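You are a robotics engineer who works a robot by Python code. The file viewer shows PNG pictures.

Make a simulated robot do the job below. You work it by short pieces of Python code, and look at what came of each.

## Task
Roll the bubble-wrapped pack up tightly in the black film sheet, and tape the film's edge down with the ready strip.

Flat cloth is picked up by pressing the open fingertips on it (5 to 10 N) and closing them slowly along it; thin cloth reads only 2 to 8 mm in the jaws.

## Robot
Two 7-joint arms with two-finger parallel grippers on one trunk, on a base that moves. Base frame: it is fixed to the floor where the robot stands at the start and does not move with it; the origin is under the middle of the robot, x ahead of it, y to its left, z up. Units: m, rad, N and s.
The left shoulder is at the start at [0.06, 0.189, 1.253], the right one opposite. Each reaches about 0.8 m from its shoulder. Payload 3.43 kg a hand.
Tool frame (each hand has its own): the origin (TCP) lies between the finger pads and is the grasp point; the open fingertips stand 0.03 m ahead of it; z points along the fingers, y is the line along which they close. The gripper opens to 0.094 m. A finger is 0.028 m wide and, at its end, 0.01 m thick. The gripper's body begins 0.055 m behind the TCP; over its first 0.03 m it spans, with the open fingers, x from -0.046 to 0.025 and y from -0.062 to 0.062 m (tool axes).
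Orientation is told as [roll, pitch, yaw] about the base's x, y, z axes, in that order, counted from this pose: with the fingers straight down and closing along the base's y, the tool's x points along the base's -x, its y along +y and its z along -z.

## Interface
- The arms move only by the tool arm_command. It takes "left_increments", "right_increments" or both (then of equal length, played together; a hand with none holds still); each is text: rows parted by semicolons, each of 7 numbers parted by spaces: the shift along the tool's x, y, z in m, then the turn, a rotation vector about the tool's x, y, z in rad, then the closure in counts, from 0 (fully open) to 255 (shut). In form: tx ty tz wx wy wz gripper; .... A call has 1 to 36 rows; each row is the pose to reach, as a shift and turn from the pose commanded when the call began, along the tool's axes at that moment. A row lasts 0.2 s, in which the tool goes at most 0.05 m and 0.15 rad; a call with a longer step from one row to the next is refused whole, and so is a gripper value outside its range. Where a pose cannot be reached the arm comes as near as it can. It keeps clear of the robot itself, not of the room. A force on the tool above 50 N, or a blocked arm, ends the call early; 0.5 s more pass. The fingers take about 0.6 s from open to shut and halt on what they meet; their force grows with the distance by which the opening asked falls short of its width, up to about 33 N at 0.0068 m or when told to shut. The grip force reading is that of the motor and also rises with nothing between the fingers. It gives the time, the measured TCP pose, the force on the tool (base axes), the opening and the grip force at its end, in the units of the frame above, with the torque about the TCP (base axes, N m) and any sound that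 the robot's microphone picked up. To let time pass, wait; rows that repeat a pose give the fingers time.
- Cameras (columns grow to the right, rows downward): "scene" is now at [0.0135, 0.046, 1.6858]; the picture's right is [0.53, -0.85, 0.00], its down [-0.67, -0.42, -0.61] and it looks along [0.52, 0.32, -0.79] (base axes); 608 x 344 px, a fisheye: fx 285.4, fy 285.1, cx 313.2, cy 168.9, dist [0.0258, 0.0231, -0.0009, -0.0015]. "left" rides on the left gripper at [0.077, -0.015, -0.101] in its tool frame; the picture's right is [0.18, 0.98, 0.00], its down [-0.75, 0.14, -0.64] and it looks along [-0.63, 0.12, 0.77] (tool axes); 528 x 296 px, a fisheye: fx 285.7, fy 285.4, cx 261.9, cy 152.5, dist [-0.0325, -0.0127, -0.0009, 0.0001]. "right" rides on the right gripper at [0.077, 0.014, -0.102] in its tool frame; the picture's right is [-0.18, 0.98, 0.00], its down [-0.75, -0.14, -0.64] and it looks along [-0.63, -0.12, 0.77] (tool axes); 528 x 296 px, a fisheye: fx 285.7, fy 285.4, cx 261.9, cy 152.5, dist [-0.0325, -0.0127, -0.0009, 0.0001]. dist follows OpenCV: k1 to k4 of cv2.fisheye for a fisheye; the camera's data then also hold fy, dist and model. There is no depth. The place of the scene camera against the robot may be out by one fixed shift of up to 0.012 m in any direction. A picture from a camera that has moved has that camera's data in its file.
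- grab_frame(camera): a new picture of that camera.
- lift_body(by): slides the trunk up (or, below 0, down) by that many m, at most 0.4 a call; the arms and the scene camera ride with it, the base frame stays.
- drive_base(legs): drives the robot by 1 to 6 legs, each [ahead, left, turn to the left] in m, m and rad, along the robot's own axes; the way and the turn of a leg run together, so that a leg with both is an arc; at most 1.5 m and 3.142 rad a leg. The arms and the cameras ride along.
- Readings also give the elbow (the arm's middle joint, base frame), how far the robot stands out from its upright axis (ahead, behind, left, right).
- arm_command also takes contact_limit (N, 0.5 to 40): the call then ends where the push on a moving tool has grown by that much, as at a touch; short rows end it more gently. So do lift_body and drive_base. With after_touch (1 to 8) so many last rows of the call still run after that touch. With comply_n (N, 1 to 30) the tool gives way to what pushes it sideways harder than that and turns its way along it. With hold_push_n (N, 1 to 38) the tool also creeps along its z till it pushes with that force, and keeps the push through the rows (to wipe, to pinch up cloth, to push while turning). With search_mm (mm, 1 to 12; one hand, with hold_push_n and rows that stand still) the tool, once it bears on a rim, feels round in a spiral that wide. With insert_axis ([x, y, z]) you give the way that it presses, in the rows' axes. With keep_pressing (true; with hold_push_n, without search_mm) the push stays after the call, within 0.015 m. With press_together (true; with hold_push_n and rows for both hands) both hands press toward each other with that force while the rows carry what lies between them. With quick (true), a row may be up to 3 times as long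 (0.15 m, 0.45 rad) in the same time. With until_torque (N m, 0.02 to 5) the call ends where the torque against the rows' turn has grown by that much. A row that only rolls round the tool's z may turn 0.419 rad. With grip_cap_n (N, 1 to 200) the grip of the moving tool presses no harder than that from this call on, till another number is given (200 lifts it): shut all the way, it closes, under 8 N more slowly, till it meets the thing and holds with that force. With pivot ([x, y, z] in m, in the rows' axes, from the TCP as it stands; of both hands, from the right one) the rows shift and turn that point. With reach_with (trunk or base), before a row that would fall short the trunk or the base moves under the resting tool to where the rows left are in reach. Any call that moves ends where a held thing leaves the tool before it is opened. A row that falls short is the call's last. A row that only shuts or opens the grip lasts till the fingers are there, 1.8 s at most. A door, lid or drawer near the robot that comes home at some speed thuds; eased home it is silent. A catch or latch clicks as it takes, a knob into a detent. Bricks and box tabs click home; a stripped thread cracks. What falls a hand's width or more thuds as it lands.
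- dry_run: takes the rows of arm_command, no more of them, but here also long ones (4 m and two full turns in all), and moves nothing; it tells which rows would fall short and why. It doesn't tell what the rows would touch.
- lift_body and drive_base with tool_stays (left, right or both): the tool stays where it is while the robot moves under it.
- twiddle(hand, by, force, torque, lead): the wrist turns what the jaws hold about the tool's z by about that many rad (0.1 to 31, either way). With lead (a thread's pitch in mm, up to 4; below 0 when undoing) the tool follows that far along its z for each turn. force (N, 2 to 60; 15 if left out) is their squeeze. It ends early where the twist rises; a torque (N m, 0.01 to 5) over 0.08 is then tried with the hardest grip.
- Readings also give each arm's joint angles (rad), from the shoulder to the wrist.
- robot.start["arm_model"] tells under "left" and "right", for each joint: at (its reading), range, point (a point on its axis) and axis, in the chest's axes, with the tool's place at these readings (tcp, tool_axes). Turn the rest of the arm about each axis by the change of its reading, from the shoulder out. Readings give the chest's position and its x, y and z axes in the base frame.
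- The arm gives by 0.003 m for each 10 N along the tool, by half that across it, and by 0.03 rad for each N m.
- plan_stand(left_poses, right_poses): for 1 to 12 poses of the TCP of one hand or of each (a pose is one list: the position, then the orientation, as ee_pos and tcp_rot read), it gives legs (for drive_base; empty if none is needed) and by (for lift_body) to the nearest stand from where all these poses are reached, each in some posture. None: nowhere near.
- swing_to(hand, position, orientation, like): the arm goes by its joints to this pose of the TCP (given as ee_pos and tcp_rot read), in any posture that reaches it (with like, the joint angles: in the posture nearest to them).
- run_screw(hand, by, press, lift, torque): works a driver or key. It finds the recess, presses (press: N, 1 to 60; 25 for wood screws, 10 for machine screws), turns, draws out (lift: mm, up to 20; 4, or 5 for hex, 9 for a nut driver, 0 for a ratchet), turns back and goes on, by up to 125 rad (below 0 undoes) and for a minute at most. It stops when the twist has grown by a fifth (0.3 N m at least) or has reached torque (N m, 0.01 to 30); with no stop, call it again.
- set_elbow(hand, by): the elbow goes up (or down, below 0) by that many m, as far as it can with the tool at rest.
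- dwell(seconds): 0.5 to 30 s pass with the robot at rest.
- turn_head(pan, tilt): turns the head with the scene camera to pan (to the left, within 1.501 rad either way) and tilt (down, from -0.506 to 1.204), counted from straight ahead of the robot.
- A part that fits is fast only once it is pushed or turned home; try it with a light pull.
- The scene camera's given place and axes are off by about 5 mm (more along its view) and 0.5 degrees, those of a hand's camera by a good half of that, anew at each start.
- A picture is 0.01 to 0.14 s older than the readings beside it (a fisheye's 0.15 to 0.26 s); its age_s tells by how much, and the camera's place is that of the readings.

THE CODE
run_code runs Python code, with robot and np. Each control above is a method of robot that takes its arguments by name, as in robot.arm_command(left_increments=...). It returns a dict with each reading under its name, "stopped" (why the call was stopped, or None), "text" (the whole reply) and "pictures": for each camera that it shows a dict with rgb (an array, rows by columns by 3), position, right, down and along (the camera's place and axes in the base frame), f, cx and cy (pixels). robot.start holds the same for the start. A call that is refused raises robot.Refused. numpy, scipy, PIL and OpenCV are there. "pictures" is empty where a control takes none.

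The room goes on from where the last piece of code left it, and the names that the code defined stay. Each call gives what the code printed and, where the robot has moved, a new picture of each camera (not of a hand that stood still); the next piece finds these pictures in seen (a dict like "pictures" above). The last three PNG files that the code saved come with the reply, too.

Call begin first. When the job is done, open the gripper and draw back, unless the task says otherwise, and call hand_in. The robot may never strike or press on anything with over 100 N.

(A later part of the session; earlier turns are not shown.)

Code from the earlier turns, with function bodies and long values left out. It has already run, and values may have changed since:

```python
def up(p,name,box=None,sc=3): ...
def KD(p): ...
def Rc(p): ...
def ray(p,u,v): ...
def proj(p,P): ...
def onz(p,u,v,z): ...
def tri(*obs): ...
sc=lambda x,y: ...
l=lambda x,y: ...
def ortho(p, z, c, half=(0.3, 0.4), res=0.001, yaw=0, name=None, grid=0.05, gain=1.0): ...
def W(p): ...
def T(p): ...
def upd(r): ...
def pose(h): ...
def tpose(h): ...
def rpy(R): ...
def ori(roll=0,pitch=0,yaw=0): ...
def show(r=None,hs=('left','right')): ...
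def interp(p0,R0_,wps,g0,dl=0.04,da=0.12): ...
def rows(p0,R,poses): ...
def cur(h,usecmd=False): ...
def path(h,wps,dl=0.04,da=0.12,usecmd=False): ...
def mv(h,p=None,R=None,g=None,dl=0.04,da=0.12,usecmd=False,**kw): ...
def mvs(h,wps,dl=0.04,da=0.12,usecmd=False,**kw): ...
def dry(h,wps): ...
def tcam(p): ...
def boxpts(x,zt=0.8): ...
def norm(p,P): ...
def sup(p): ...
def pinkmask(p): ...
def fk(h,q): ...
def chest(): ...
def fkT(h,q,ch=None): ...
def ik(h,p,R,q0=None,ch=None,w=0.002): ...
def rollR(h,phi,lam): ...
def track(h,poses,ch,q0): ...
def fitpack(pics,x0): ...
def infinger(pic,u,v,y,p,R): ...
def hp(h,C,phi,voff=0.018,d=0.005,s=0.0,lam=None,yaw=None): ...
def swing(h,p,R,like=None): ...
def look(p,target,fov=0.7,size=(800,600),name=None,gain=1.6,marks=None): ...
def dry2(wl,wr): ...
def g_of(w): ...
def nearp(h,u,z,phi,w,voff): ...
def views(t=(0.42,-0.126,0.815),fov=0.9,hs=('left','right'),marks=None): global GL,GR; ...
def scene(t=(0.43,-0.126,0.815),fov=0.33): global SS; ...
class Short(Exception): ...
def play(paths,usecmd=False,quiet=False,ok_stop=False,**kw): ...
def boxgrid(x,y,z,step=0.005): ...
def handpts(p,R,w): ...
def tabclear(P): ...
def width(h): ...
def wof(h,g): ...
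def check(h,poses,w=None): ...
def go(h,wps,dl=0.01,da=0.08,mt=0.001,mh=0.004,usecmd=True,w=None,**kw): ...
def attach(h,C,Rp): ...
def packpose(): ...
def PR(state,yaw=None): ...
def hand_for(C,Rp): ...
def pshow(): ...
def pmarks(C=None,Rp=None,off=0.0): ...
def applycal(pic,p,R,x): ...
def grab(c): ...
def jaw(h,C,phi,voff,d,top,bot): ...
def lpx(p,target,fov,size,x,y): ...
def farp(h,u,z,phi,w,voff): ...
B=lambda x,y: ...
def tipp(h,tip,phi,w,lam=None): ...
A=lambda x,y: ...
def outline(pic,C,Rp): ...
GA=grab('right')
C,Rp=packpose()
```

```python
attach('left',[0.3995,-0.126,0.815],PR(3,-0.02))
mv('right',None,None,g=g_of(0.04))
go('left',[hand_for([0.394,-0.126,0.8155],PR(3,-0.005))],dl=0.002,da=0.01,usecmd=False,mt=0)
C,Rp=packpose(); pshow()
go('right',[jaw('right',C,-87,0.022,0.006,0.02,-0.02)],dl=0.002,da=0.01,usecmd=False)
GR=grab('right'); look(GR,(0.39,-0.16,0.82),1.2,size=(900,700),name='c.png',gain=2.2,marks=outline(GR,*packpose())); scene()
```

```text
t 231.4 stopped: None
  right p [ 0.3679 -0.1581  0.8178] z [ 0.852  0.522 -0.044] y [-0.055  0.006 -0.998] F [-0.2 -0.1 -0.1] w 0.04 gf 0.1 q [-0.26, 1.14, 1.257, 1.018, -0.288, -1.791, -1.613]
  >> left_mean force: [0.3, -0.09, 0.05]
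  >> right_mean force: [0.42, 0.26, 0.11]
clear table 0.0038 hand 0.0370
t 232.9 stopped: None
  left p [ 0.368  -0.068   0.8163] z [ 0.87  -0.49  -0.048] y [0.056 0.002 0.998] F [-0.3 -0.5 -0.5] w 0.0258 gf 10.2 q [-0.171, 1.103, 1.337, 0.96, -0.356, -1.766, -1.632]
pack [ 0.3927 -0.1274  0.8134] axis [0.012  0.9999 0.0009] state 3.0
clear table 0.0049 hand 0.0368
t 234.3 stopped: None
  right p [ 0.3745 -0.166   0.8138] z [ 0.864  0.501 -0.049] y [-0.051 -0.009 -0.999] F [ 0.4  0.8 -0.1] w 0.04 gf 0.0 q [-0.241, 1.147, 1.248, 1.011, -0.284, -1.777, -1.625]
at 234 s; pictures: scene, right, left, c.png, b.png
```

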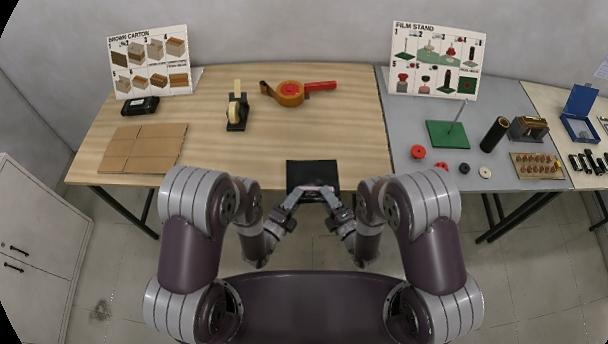

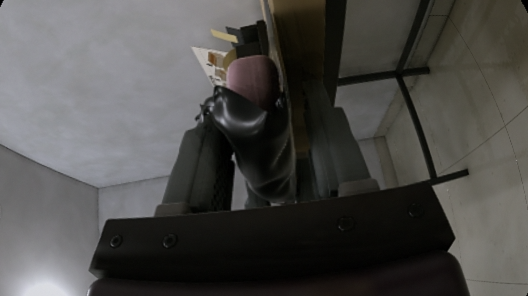

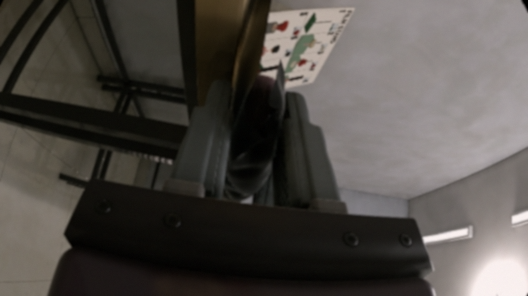

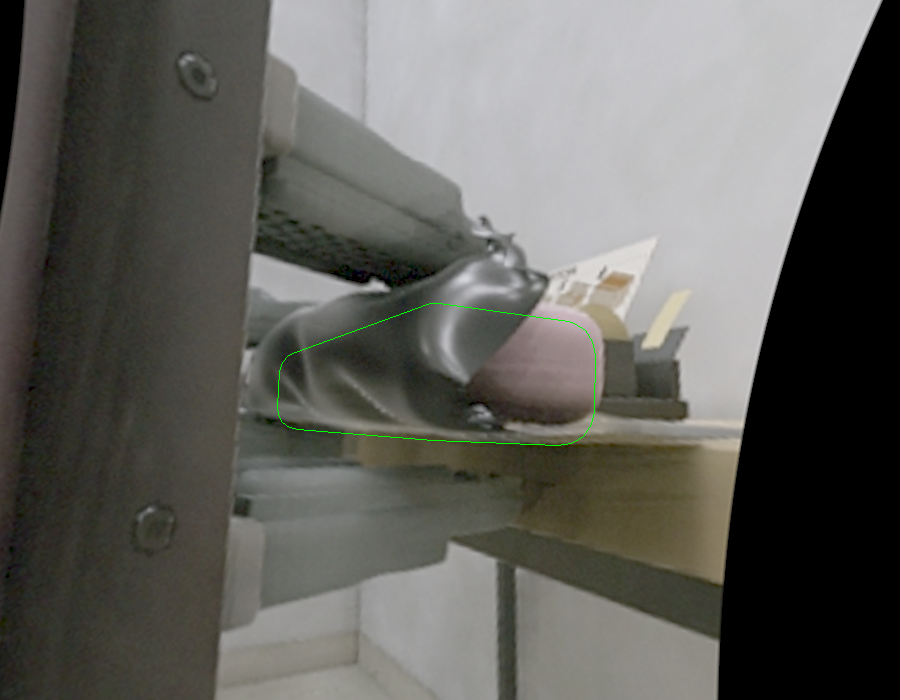

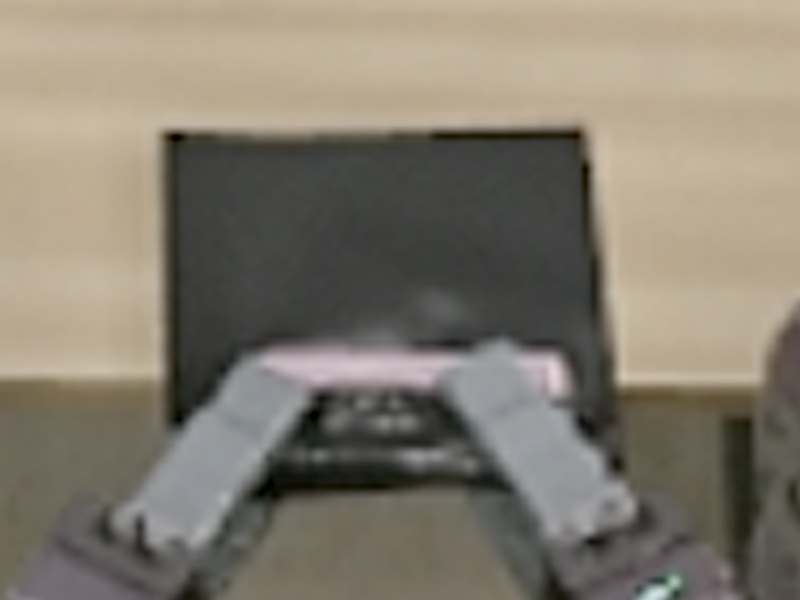

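```python
C,Rp=packpose(); C=C+[0.001,0,0.0018]
go('right',[jaw('right',C,-87,0.022,0.006,0.02,-0.02)],dl=0.002,da=0.01,usecmd=False)
mv('right',None,None,g=255,usecmd=True)
attach('right',C,Rp)
mv('left',None,None,g=g_of(0.042))
go('left',[jaw('left',C,-87,0.06,-0.04,0.023,-0.021)],dl=0.005,usecmd=False)
go('left',[hp('left',C+[0,0,0.02],-55,0.06,d=-0.055)+(0,),hp('left',C,-10,0.035,d=-0.06,lam=20)+(0,)],dl=0.015)
show();pshow();GL=grab('left'); look(GL,(0.41,-0.12,0.82),1.1,size=(1100,900),name='a.png',gain=2.4,marks=outline(GL,*packpose()));scene()
GR=grab('right'); look(GR,(0.39,-0.16,0.82),1.2,size=(900,700),name='c.png',gain=2.2);
```

```text
clear table 0.0036 hand 0.0428
t 235.0 stopped: None
  right p [ 0.3742 -0.1643  0.8156] z [ 0.865  0.5   -0.045] y [-0.053  0.002 -0.999] F [0.6 0.8 0.2] w 0.04 gf 0.1 q [-0.25, 1.14, 1.253, 1.018, -0.274, -1.784, -1.616]
t 236.3 stopped: None
  right p [ 0.3736 -0.1643  0.8159] z [ 0.864  0.501 -0.045] y [-0.052  0.    -0.999] F [ 0.1 -0.4 -0.4] w 0.0299 gf 10.3 q [-0.251, 1.138, 1.255, 1.018, -0.272, -1.785, -1.618]
  >> left_mean force: [-0.32, -0.14, -0.04]
  >> right_mean force: [0.06, -0.15, 0.07]
t 236.9 stopped: None
  left p [ 0.3677 -0.0677  0.8165] z [ 0.87  -0.492 -0.048] y [0.056 0.002 0.998] F [ 0.3 -0.1  0.2] w 0.0421 gf 0.1 q [-0.169, 1.103, 1.339, 0.962, -0.358, -1.766, -1.632]
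  >> left_mean force: [-0.18, 0.01, 0.16]
  >> right_mean force: [0.74, 0.14, -0.12]
clear table 0.0146 hand 0.0458
t 239.1 stopped: None
  left p [ 0.3282 -0.052   0.8211] z [ 0.87  -0.491 -0.047] y [0.054 0.001 0.999] F [0.8 0.3 0. ] w 0.0439 gf 0.1 q [-0.106, 1.086, 1.428, 1.002, -0.436, -1.869, -1.7]
clear table 0.0555 hand 0.0523
t 243.8 stopped: None
  left p [ 0.3791 -0.0811  0.902 ] z [ 0.168 -0.342 -0.924] y [0.984 0.003 0.178] F [-0.2  0.7  0.2] w 0.0939 gf 0.1 q [-0.223, 0.696, 0.281, 1.965, -1.398, -0.307, 0.047]
t 243.8 stopped: None
  left p [ 0.3791 -0.0811  0.902 ] z [ 0.168 -0.342 -0.924] y [0.984 0.003 0.178] F [-0.2  0.7  0.2] w 0.0939 gf 0.1 q [-0.223, 0.696, 0.281, 1.965, -1.398, -0.307, 0.047]
  right p [ 0.3718 -0.1652  0.8179] z [ 0.865  0.5   -0.048] y [-0.054 -0.001 -0.999] F [-0.1  0.7 -0.1] w 0.0299 gf 10.1 q [-0.251, 1.136, 1.255, 1.019, -0.272, -1.785, -1.618]
pack [ 0.3917 -0.1282  0.8171] axis [ 0.0129  0.9999 -0.0007] state 3.1
at 244 s; pictures: scene, right, left, a.png, b.png, c.png
```

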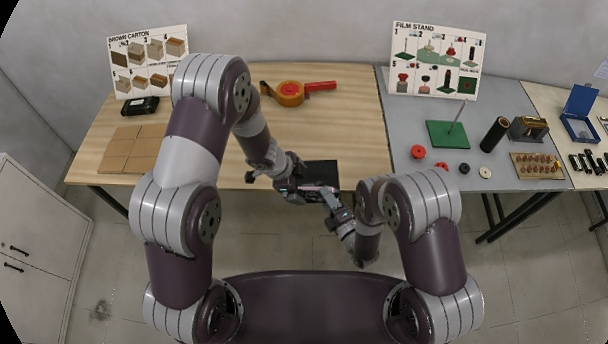

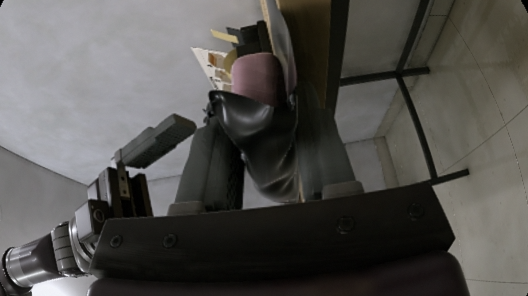

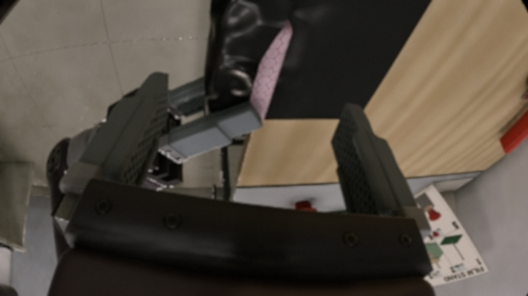

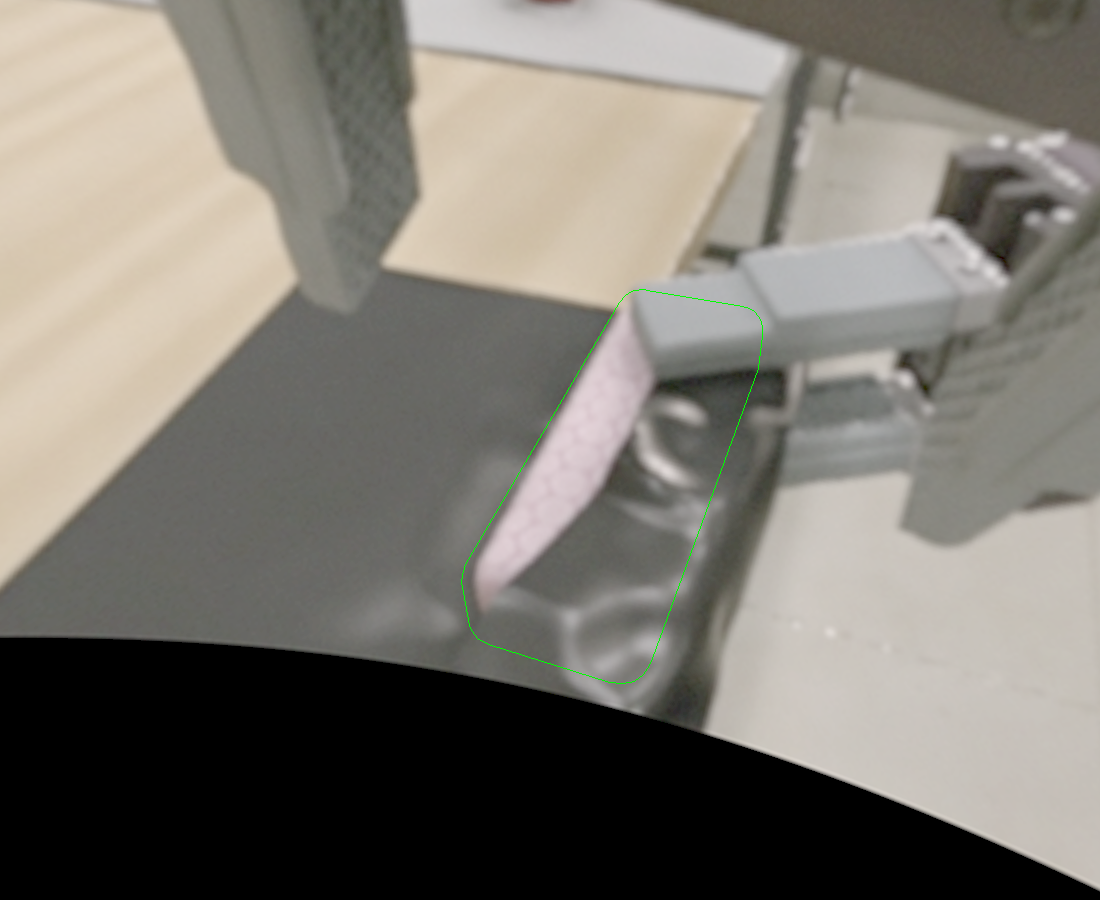

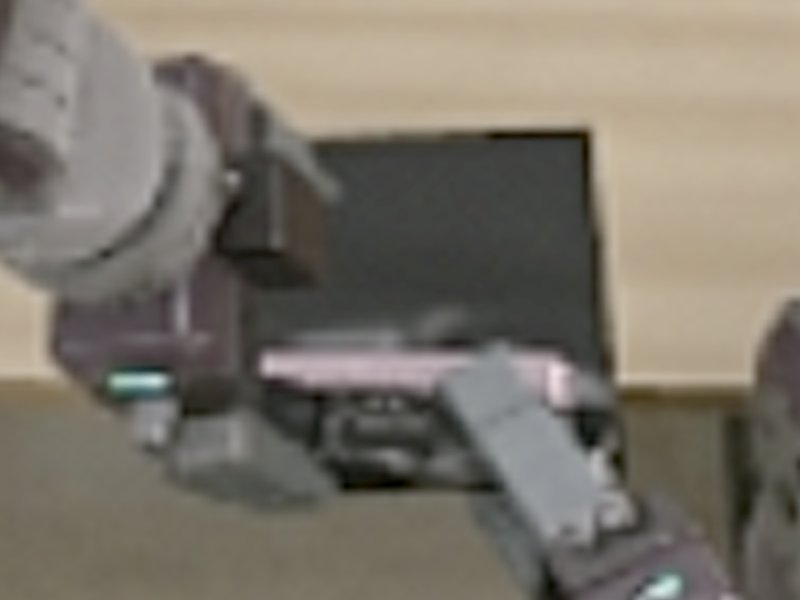

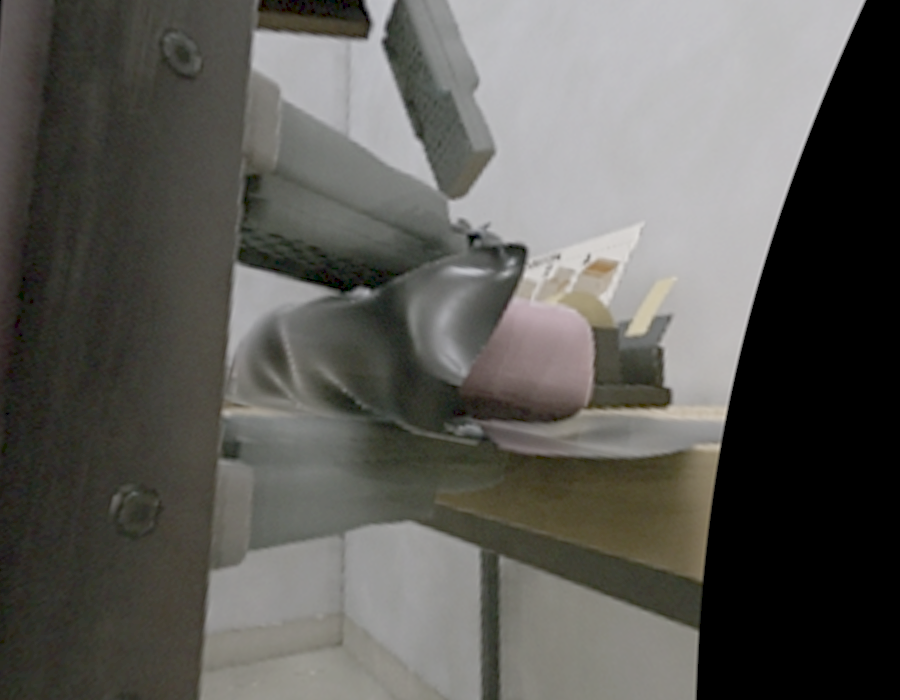

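```python
C,Rp=packpose()
go('left',[hp('left',C+[0.02,0,0],0,0.06,d=-0.10,lam=16)+(0,)],dl=0.015)
GL=grab('left'); SS=grab('scene')
ortho(GL,0.801,(0.45,-0.125),(0.11,0.13),res=0.0003,name='a.png',gain=2.2)
ortho(GL,0.828,(0.42,-0.125),(0.07,0.11),res=0.0002,name='b.png',gain=2.4); pshow()
```

```text
clear table 0.0865 hand 0.0606
t 245.1 stopped: None
  left p [ 0.4123 -0.0581  0.9469] z [ 0.002 -0.279 -0.96 ] y [1.    0.001 0.002] F [ 0.  -0.8  0.6] w 0.0939 gf 0.0 q [-0.166, 0.866, -0.152, 1.955, -2.538, -0.501, 1.196]
pack [ 0.3918 -0.128   0.817 ] axis [ 0.0129  0.9999 -0.0007] state 3.1
at 245 s; pictures: scene, left, a.png, b.png
```

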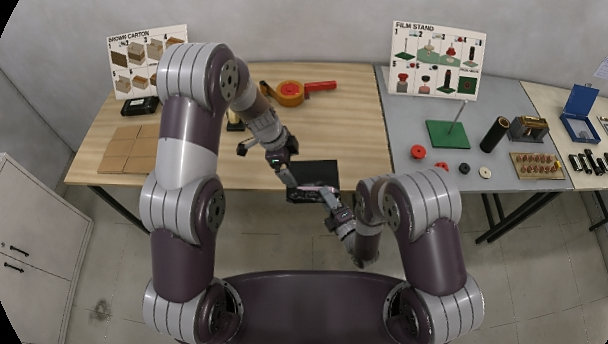

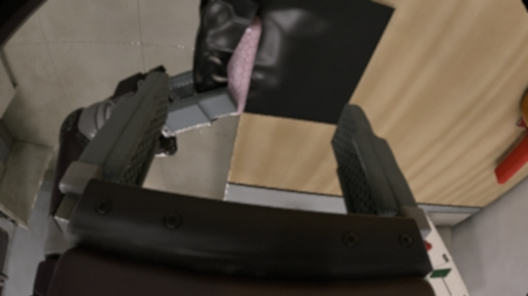

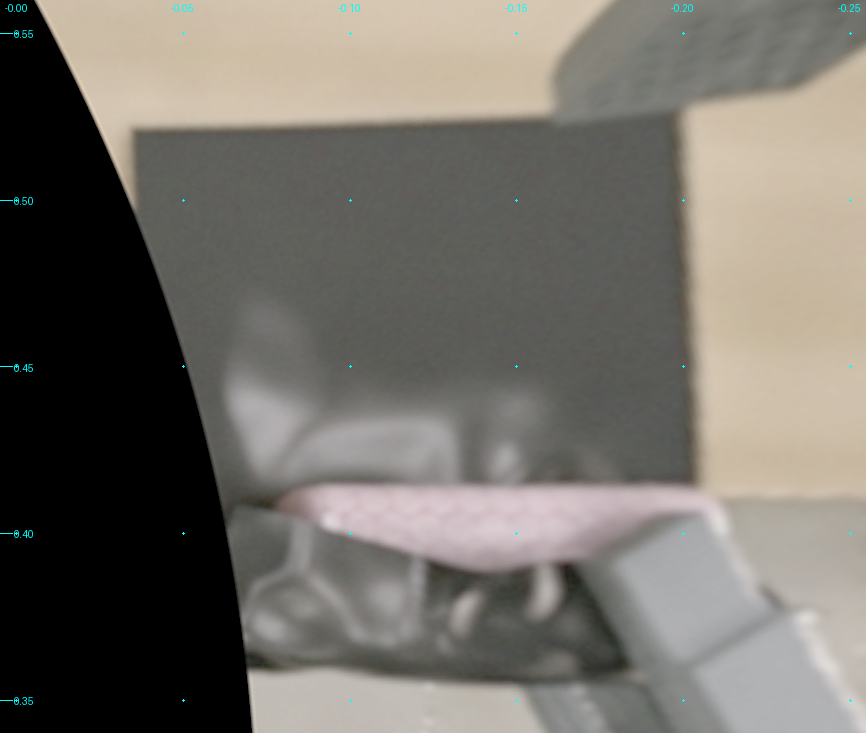

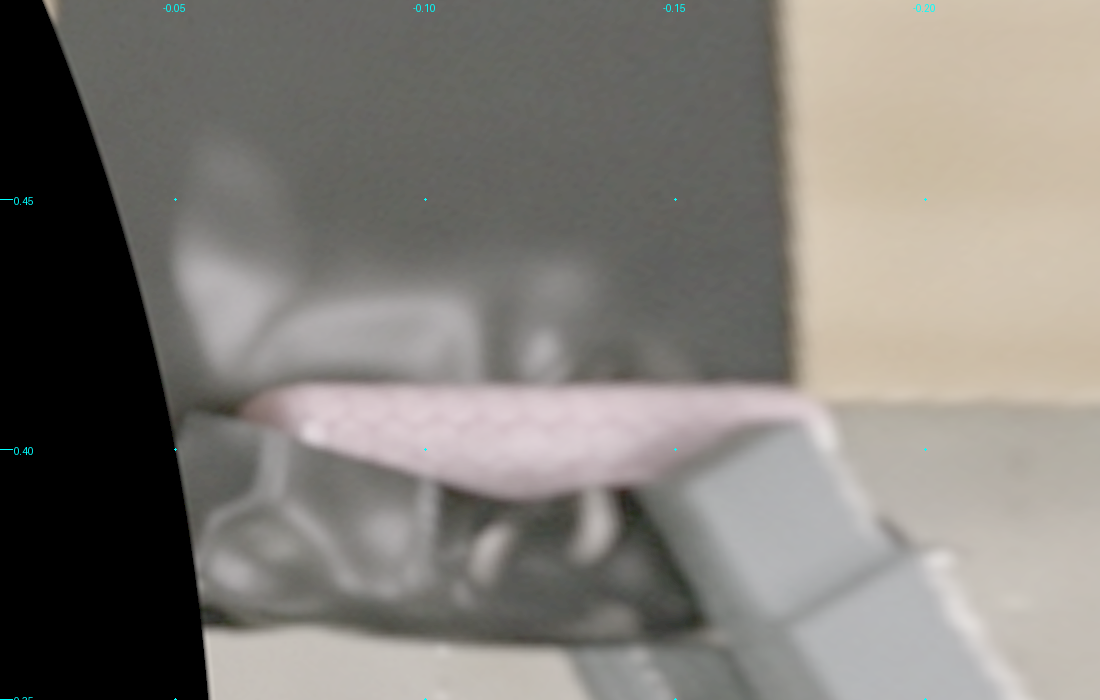

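```python
attach('right',[0.3925,-0.126,0.817],PR(3,0.0))
C,Rp=packpose()
go('left',[jaw('left',C,3,0.02,-0.04,0.029,-0.037)],dl=0.015)
C,Rp=packpose(); pshow()
go('left',[jaw('left',C,3,0.02,0.004,0.029,-0.037)],dl=0.005)
GL=grab('left'); look(GL,(0.395,-0.10,0.82),1.2,size=(900,700),name='c.png',gain=2.4,marks=outline(GL,*packpose()))
go('left',[jaw('left',C,3,0.02,0.004,0.026,-0.032),jaw('left',C,3,0.02,0.004,0.0235,-0.025)],dl=0.001)
mv('left',None,None,g=255,usecmd=True)
show();pshow();views(t=(0.39,-0.126,0.82),fov=1.4); scene()
```

```text
clear table 0.0479 hand 0.0381
t 246.8 stopped: None
  left p [ 0.3936 -0.09    0.8858] z [-0.045 -0.503 -0.863] y [ 0.999  0.003 -0.054] F [-0.2 -0.3 -0.4] w 0.0699 gf 0.0 q [-0.134, 1.016, -0.042, 1.888, -1.979, -0.579, 0.628]
pack [ 0.3923 -0.126   0.8171] axis [ 0.  1. -0.] state 3.0
clear table 0.0041 hand 0.0348
t 249.0 stopped: None
  left p [ 0.3883 -0.0892  0.8394] z [-0.044 -0.501 -0.864] y [ 0.999  0.006 -0.054] F [-0.2  0.6 -0.1] w 0.066 gf 0.0 q [-0.134, 1.122, 0.003, 1.812, -1.866, -0.555, 0.497]
clear table 0.0042 hand 0.0313
t 251.1 stopped: None
  left p [ 0.3933 -0.0903  0.8387] z [-0.043 -0.503 -0.863] y [ 0.999  0.006 -0.054] F [-0.4  0.3  0.2] w 0.0486 gf 0.5 q [-0.131, 1.129, -0.003, 1.798, -1.89, -0.56, 0.52]
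t 256.3 stopped: None
  left p [ 0.3931 -0.0899  0.8385] z [-0.046 -0.503 -0.863] y [ 0.999  0.001 -0.054] F [-0.1 -0.2 -0.4] w 0.0411 gf 9.8 q [-0.129, 1.129, -0.002, 1.798, -1.89, -0.56, 0.515]
  >> left_mean force: [-0.31, -0.07, 0.05]
  >> right_mean force: [0.44, 0.03, 0.0]
t 256.3 stopped: None
  left p [ 0.3931 -0.0899  0.8385] z [-0.046 -0.503 -0.863] y [ 0.999  0.001 -0.054] F [-0.1 -0.2 -0.4] w 0.0411 gf 9.8 q [-0.129, 1.129, -0.002, 1.798, -1.89, -0.56, 0.515]
  right p [ 0.372  -0.165   0.8179] z [ 0.865  0.5   -0.045] y [-0.054  0.004 -0.999] F [0.1 0.1 0. ] w 0.0287 gf 9.4 q [-0.253, 1.138, 1.255, 1.019, -0.272, -1.787, -1.613]
  >> left_mean force: [-0.31, -0.07, 0.05]
  >> right_mean force: [0.44, 0.03, 0.0]
pack [ 0.3925 -0.1259  0.8173] axis [0.0001 1.     0.005 ] state 3.0
at 258 s; pictures: scene, left, c.png, a.png, b.png
```

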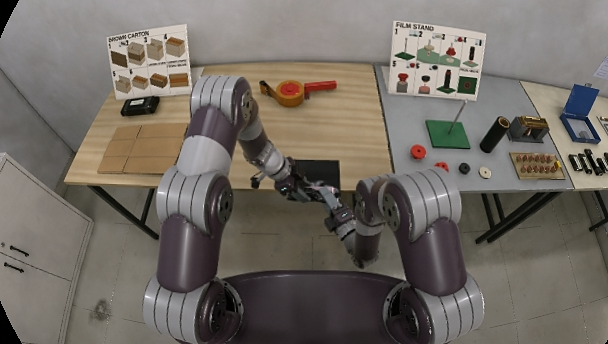

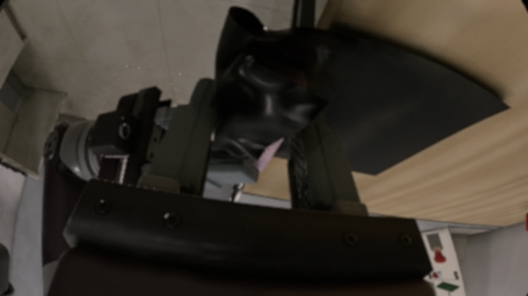

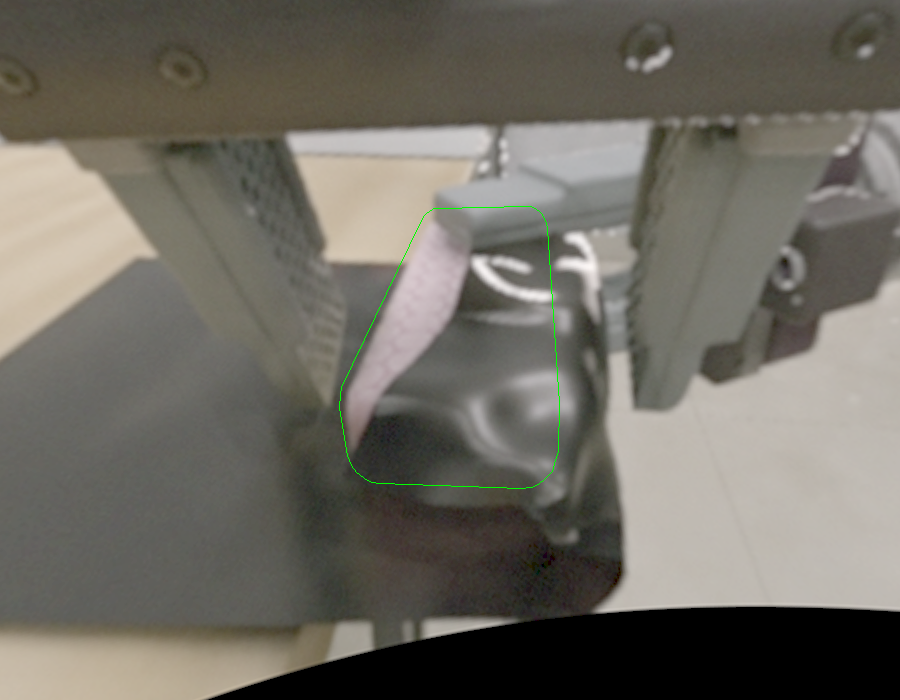

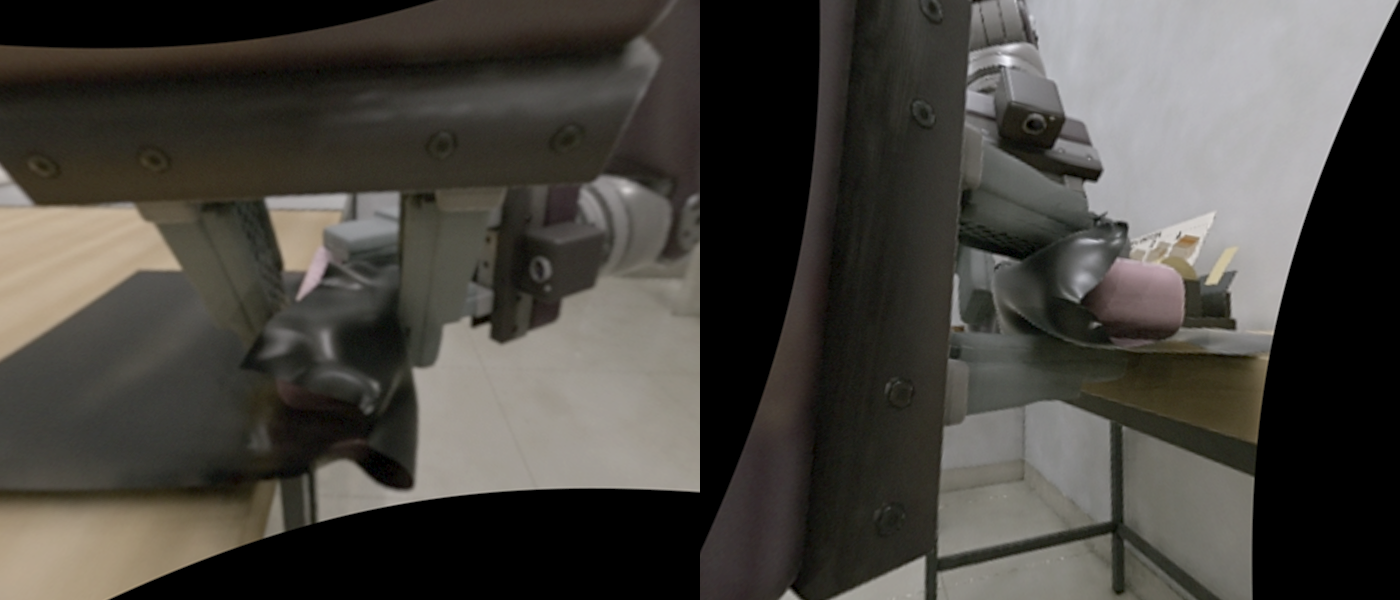

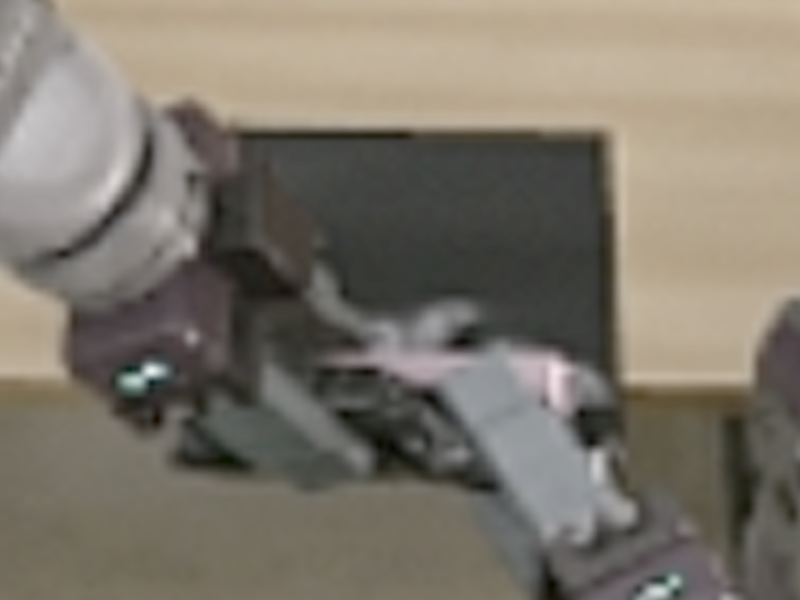

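```python
attach('left',[0.3925,-0.126,0.8173],PR(3,0.0))
mv('right',None,None,g=255,grip_cap_n=4)
for u in(0.3895,0.3865,0.384):
    go('left',[hand_for([u,-0.126,0.8173],PR(3,0.0))],dl=0.001,usecmd=False,quiet=True)
    r=upd(robot.dwell(seconds=0.6)); print(u,packpose()[0],T(r['left_mean force']),T(r['right_mean force']),width('left'),width('right'),r['right_finger_force'])
    if abs(T(r['right_mean force'])[0])>4: break
views(t=(0.39,-0.126,0.82),fov=1.4); scene()
```

```text
t 261.2 stopped: None
  right p [ 0.3723 -0.165   0.8182] z [ 0.865  0.5   -0.043] y [-0.052  0.004 -0.999] F [ 0.2 -0.4 -0.1] w 0.0296 gf 3.7 q [-0.251, 1.138, 1.255, 1.018, -0.272, -1.787, -1.616]
  >> left_mean force: [0.06, 0.02, -0.02]
  >> right_mean force: [0.07, 0.05, 0.03]
clear table 0.0039 hand 0.0305
0.3895 [ 0.389  -0.1264  0.8201] [-0.3585 -0.0004 -0.28  ] [ 0.0149 -0.0932  0.04  ] 0.0411 0.0306 5.9
clear table 0.0039 hand 0.0272
0.3865 [ 0.3864 -0.1265  0.8155] [0.4477 0.2884 2.17  ] [-0.4603 -0.6522 -0.02  ] 0.0411 0.0306 5.8
clear table 0.0028 hand 0.0266
0.384 [ 0.3844 -0.1244  0.8189] [ 0.0209 -1.3117 -0.6   ] [-0.0937  0.9082  0.02  ] 0.0411 0.0306 6.1
at 269 s; pictures: scene, left, a.png, b.png
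```

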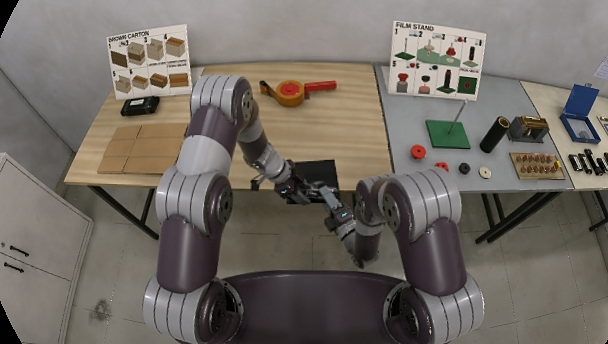

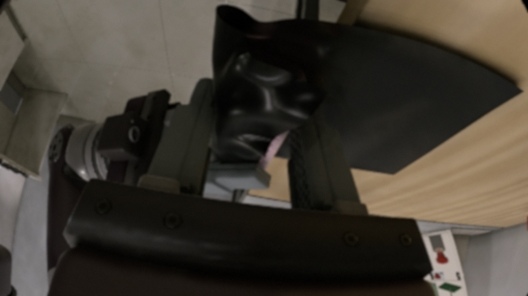

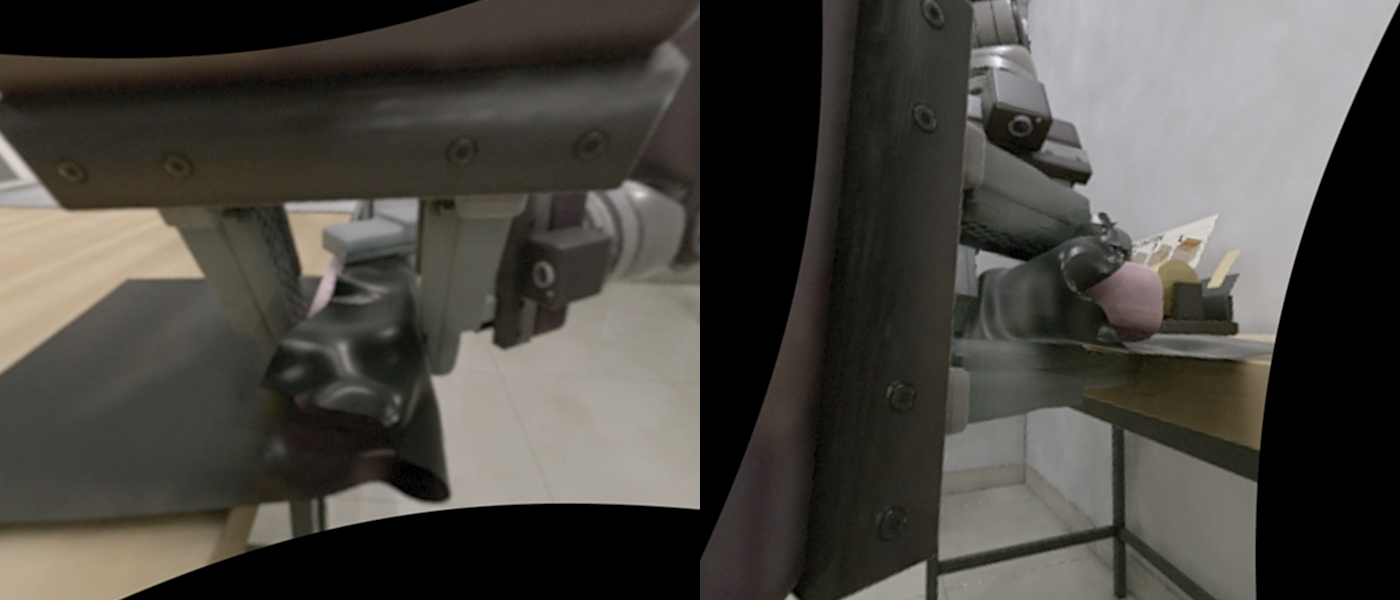

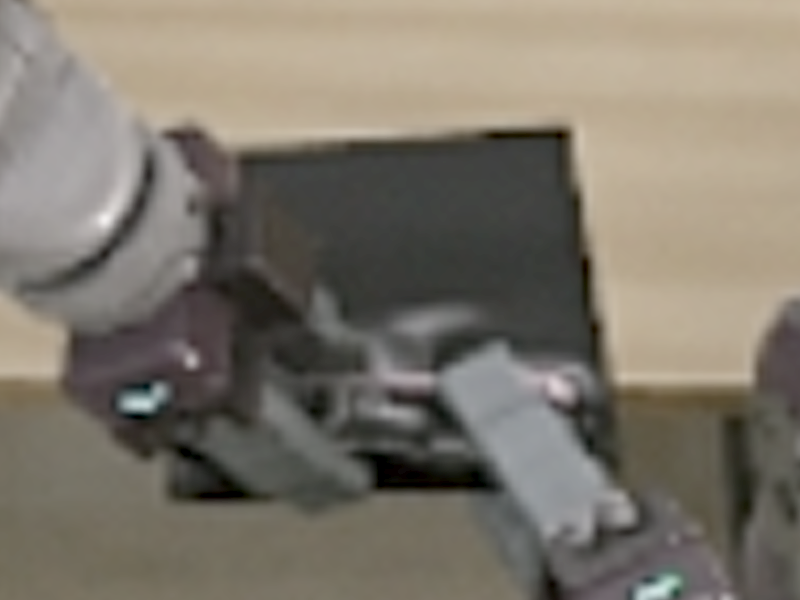

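```python
C,Rp=packpose()
mv('right',None,None,g=g_of(0.048),grip_cap_n=12)
go('right',[jaw('right',C,-87,0.04,-0.04,0.027,-0.023)],dl=0.005,usecmd=False)
go('right',[hp('right',C+[0,0,0.02],-55,0.07,d=-0.055)+(0,),hp('right',C+[0.03,0,0],-5,0.09,d=-0.08,lam=20)+(0,)],dl=0.015)
GA=grab('right'); look(GA,(0.43,-0.14,0.81),1.2,size=(1100,900),name='a.png',gain=2.4,marks=outline(GA,*packpose()))
ortho(GA,0.801,(0.45,-0.125),(0.11,0.13),res=0.0003,name='c.png',gain=2.2);scene();pshow()
```

```text
t 271.3 stopped: None
  right p [ 0.3737 -0.1641  0.8166] z [ 0.864  0.502 -0.045] y [-0.052  0.    -0.999] F [ 0.3  0.6 -0.5] w 0.0476 gf 0.0 q [-0.253, 1.136, 1.255, 1.019, -0.272, -1.787, -1.618]
  >> left_mean force: [0.19, -0.47, -0.33]
  >> right_mean force: [-0.09, 0.17, 0.09]
clear table 0.0088 hand 0.0341
t 274.2 stopped: None
  right p [ 0.3182 -0.1814  0.8233] z [ 0.864  0.501 -0.048] y [-0.054 -0.001 -0.999] F [-0.3 -0.5  0.1] w 0.0496 gf 0.2 q [-0.243, 1.094, 1.415, 1.04, -0.291, -1.918, -1.66]
clear table 0.0645 hand 0.0609
t 278.7 stopped: None
  right p [ 0.4048 -0.2264  0.9262] z [ 0.078  0.347 -0.935] y [-0.997  0.002 -0.082] F [-0.6  0.4 -0.2] w 0.0935 gf 0.1 q [-0.042, 0.813, 0.002, 2.0, -2.114, -0.41, 0.637]
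pack [ 0.3844 -0.1245  0.8189] axis [-0.001  1.     0.002] state 3.0
at 281 s; pictures: scene, right, a.png, c.png, b.png
```

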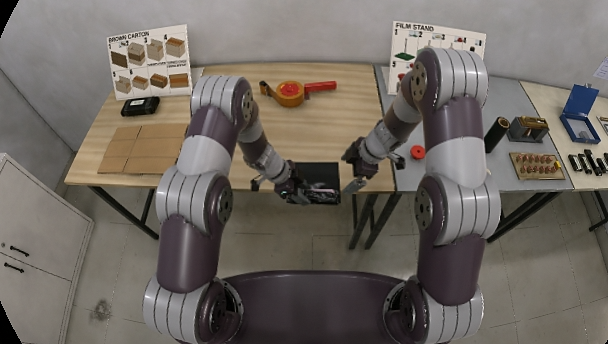

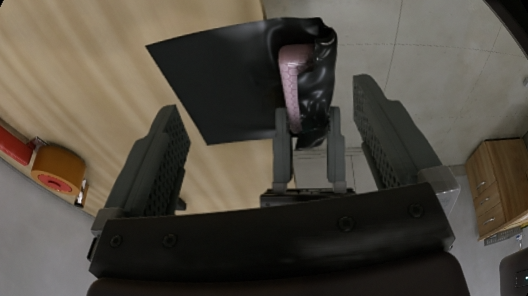

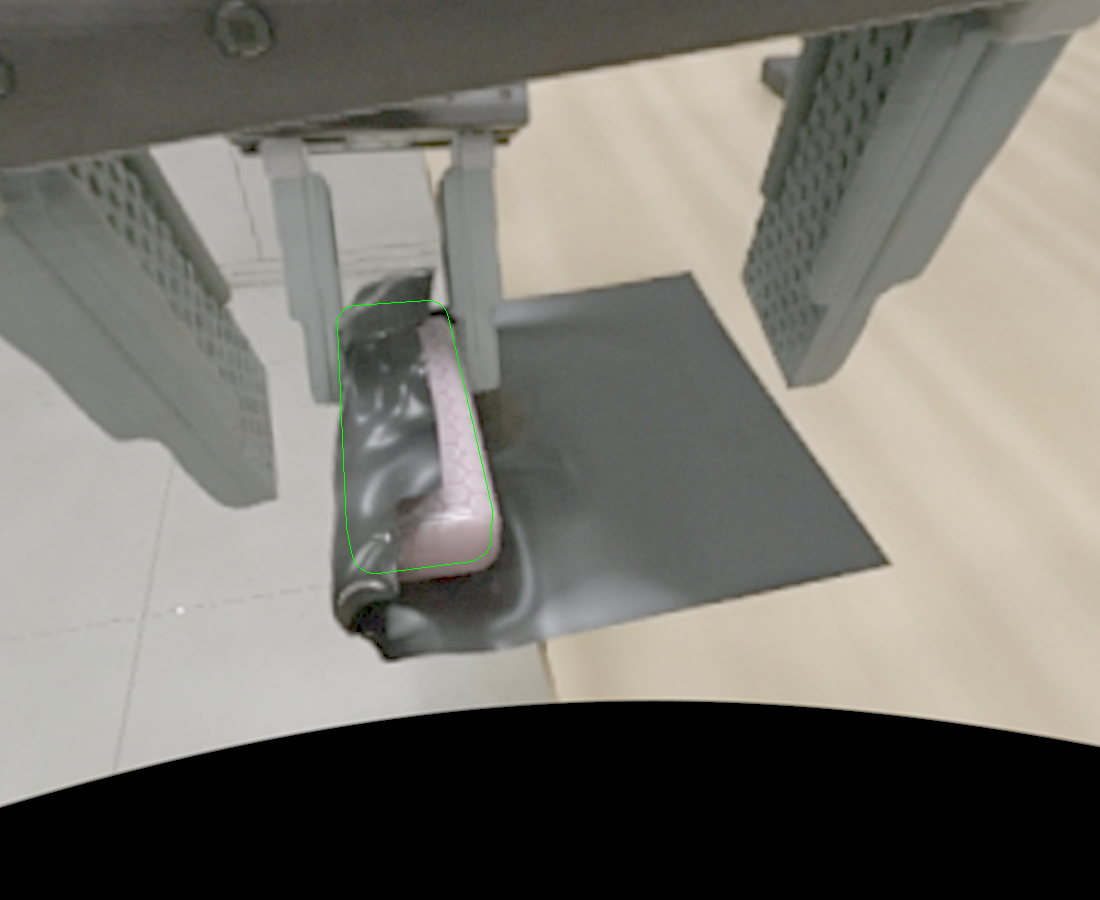

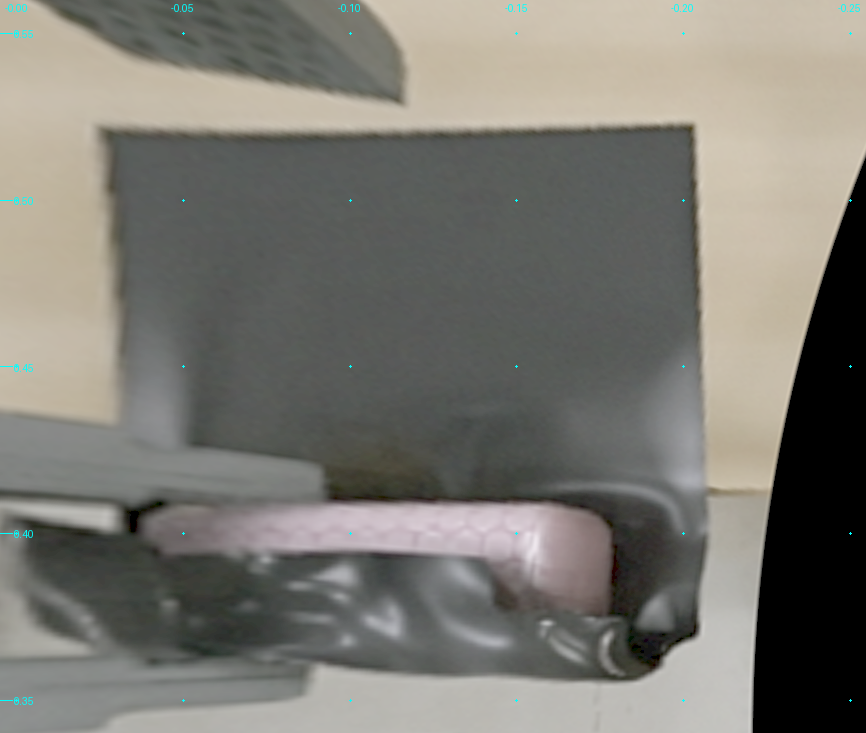

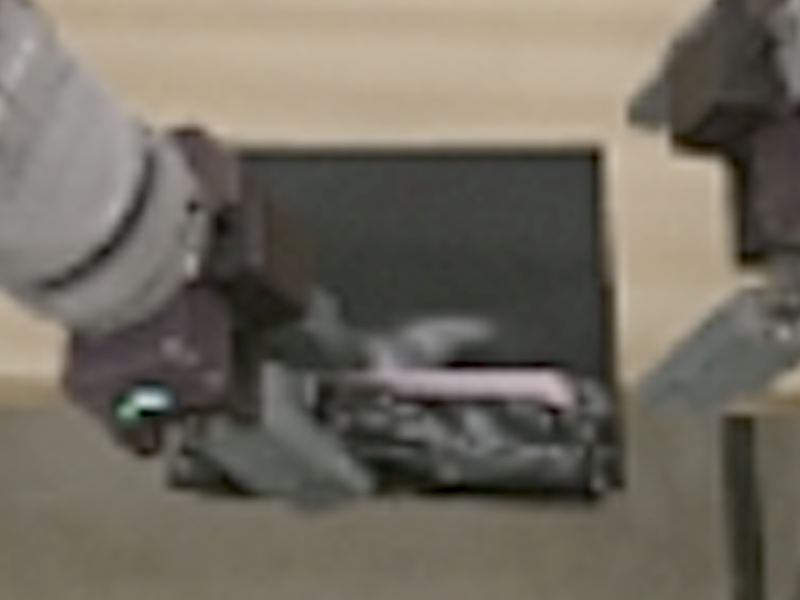

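```python
attach('left',packpose()[0]+[0.0005,-0.002,0],packpose()[1])
go('left',[hand_for([0.393,-0.126,0.8165],PR(3,0.0))],dl=0.002,usecmd=False)
C,Rp=packpose()
go('right',[hp('right',C+[0,0,0.02],-55,0.06,d=-0.055)+(g_of(0.06),),jaw('right',C,-86,0.018,-0.042,0.024,-0.024)],dl=0.015)
C,Rp=packpose(); pshow()
go('right',[jaw('right',C,-87,0.018,-0.028,0.024,-0.023),jaw('right',C,-87,0.018,-0.012,0.022,-0.021),jaw('right',C,-87,0.018,0.006,0.021,-0.02)],dl=0.003)
pshow();GR=grab('right'); look(GR,(0.39,-0.16,0.82),1.2,size=(900,700),name='c.png',gain=2.2,marks=outline(GR,*packpose())); scene()
```

```text
clear table 0.0031 hand 0.1026
t 284.4 stopped: None
  left p [ 0.3925 -0.0893  0.8375] z [-0.045 -0.503 -0.863] y [ 0.999  0.002 -0.054] F [-0.3 -1.  -0.7] w 0.0411 gf 9.7 q [-0.129, 1.138, 0.005, 1.791, -1.881, -0.559, 0.506]
clear table 0.0537 hand 0.0291
t 289.0 stopped: None
  right p [ 0.3251 -0.1602  0.8205] z [ 0.863  0.502 -0.057] y [-0.068  0.004 -0.998] F [-0.4 -0.8  0. ] w 0.0478 gf 0.0 q [-0.365, 1.082, 1.361, 1.093, -0.162, -1.904, -1.595]
pack [ 0.3929 -0.127   0.8164] axis [-0.0025  1.      0.0001] state 2.9
clear table 0.0047 hand 0.0245
t 292.9 stopped: None
  right p [ 0.3717 -0.1598  0.8176] z [ 0.863  0.504 -0.044] y [-0.053  0.005 -0.999] F [ 0.2 -0.3  0. ] w 0.0431 gf 0.0 q [-0.272, 1.094, 1.318, 0.976, -0.251, -1.766, -1.6]
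pack [ 0.3926 -0.1271  0.8162] axis [ 0.0005  1.     -0.001 ] state 3.0
at 293 s; pictures: scene, right, left, c.png, b.png
```

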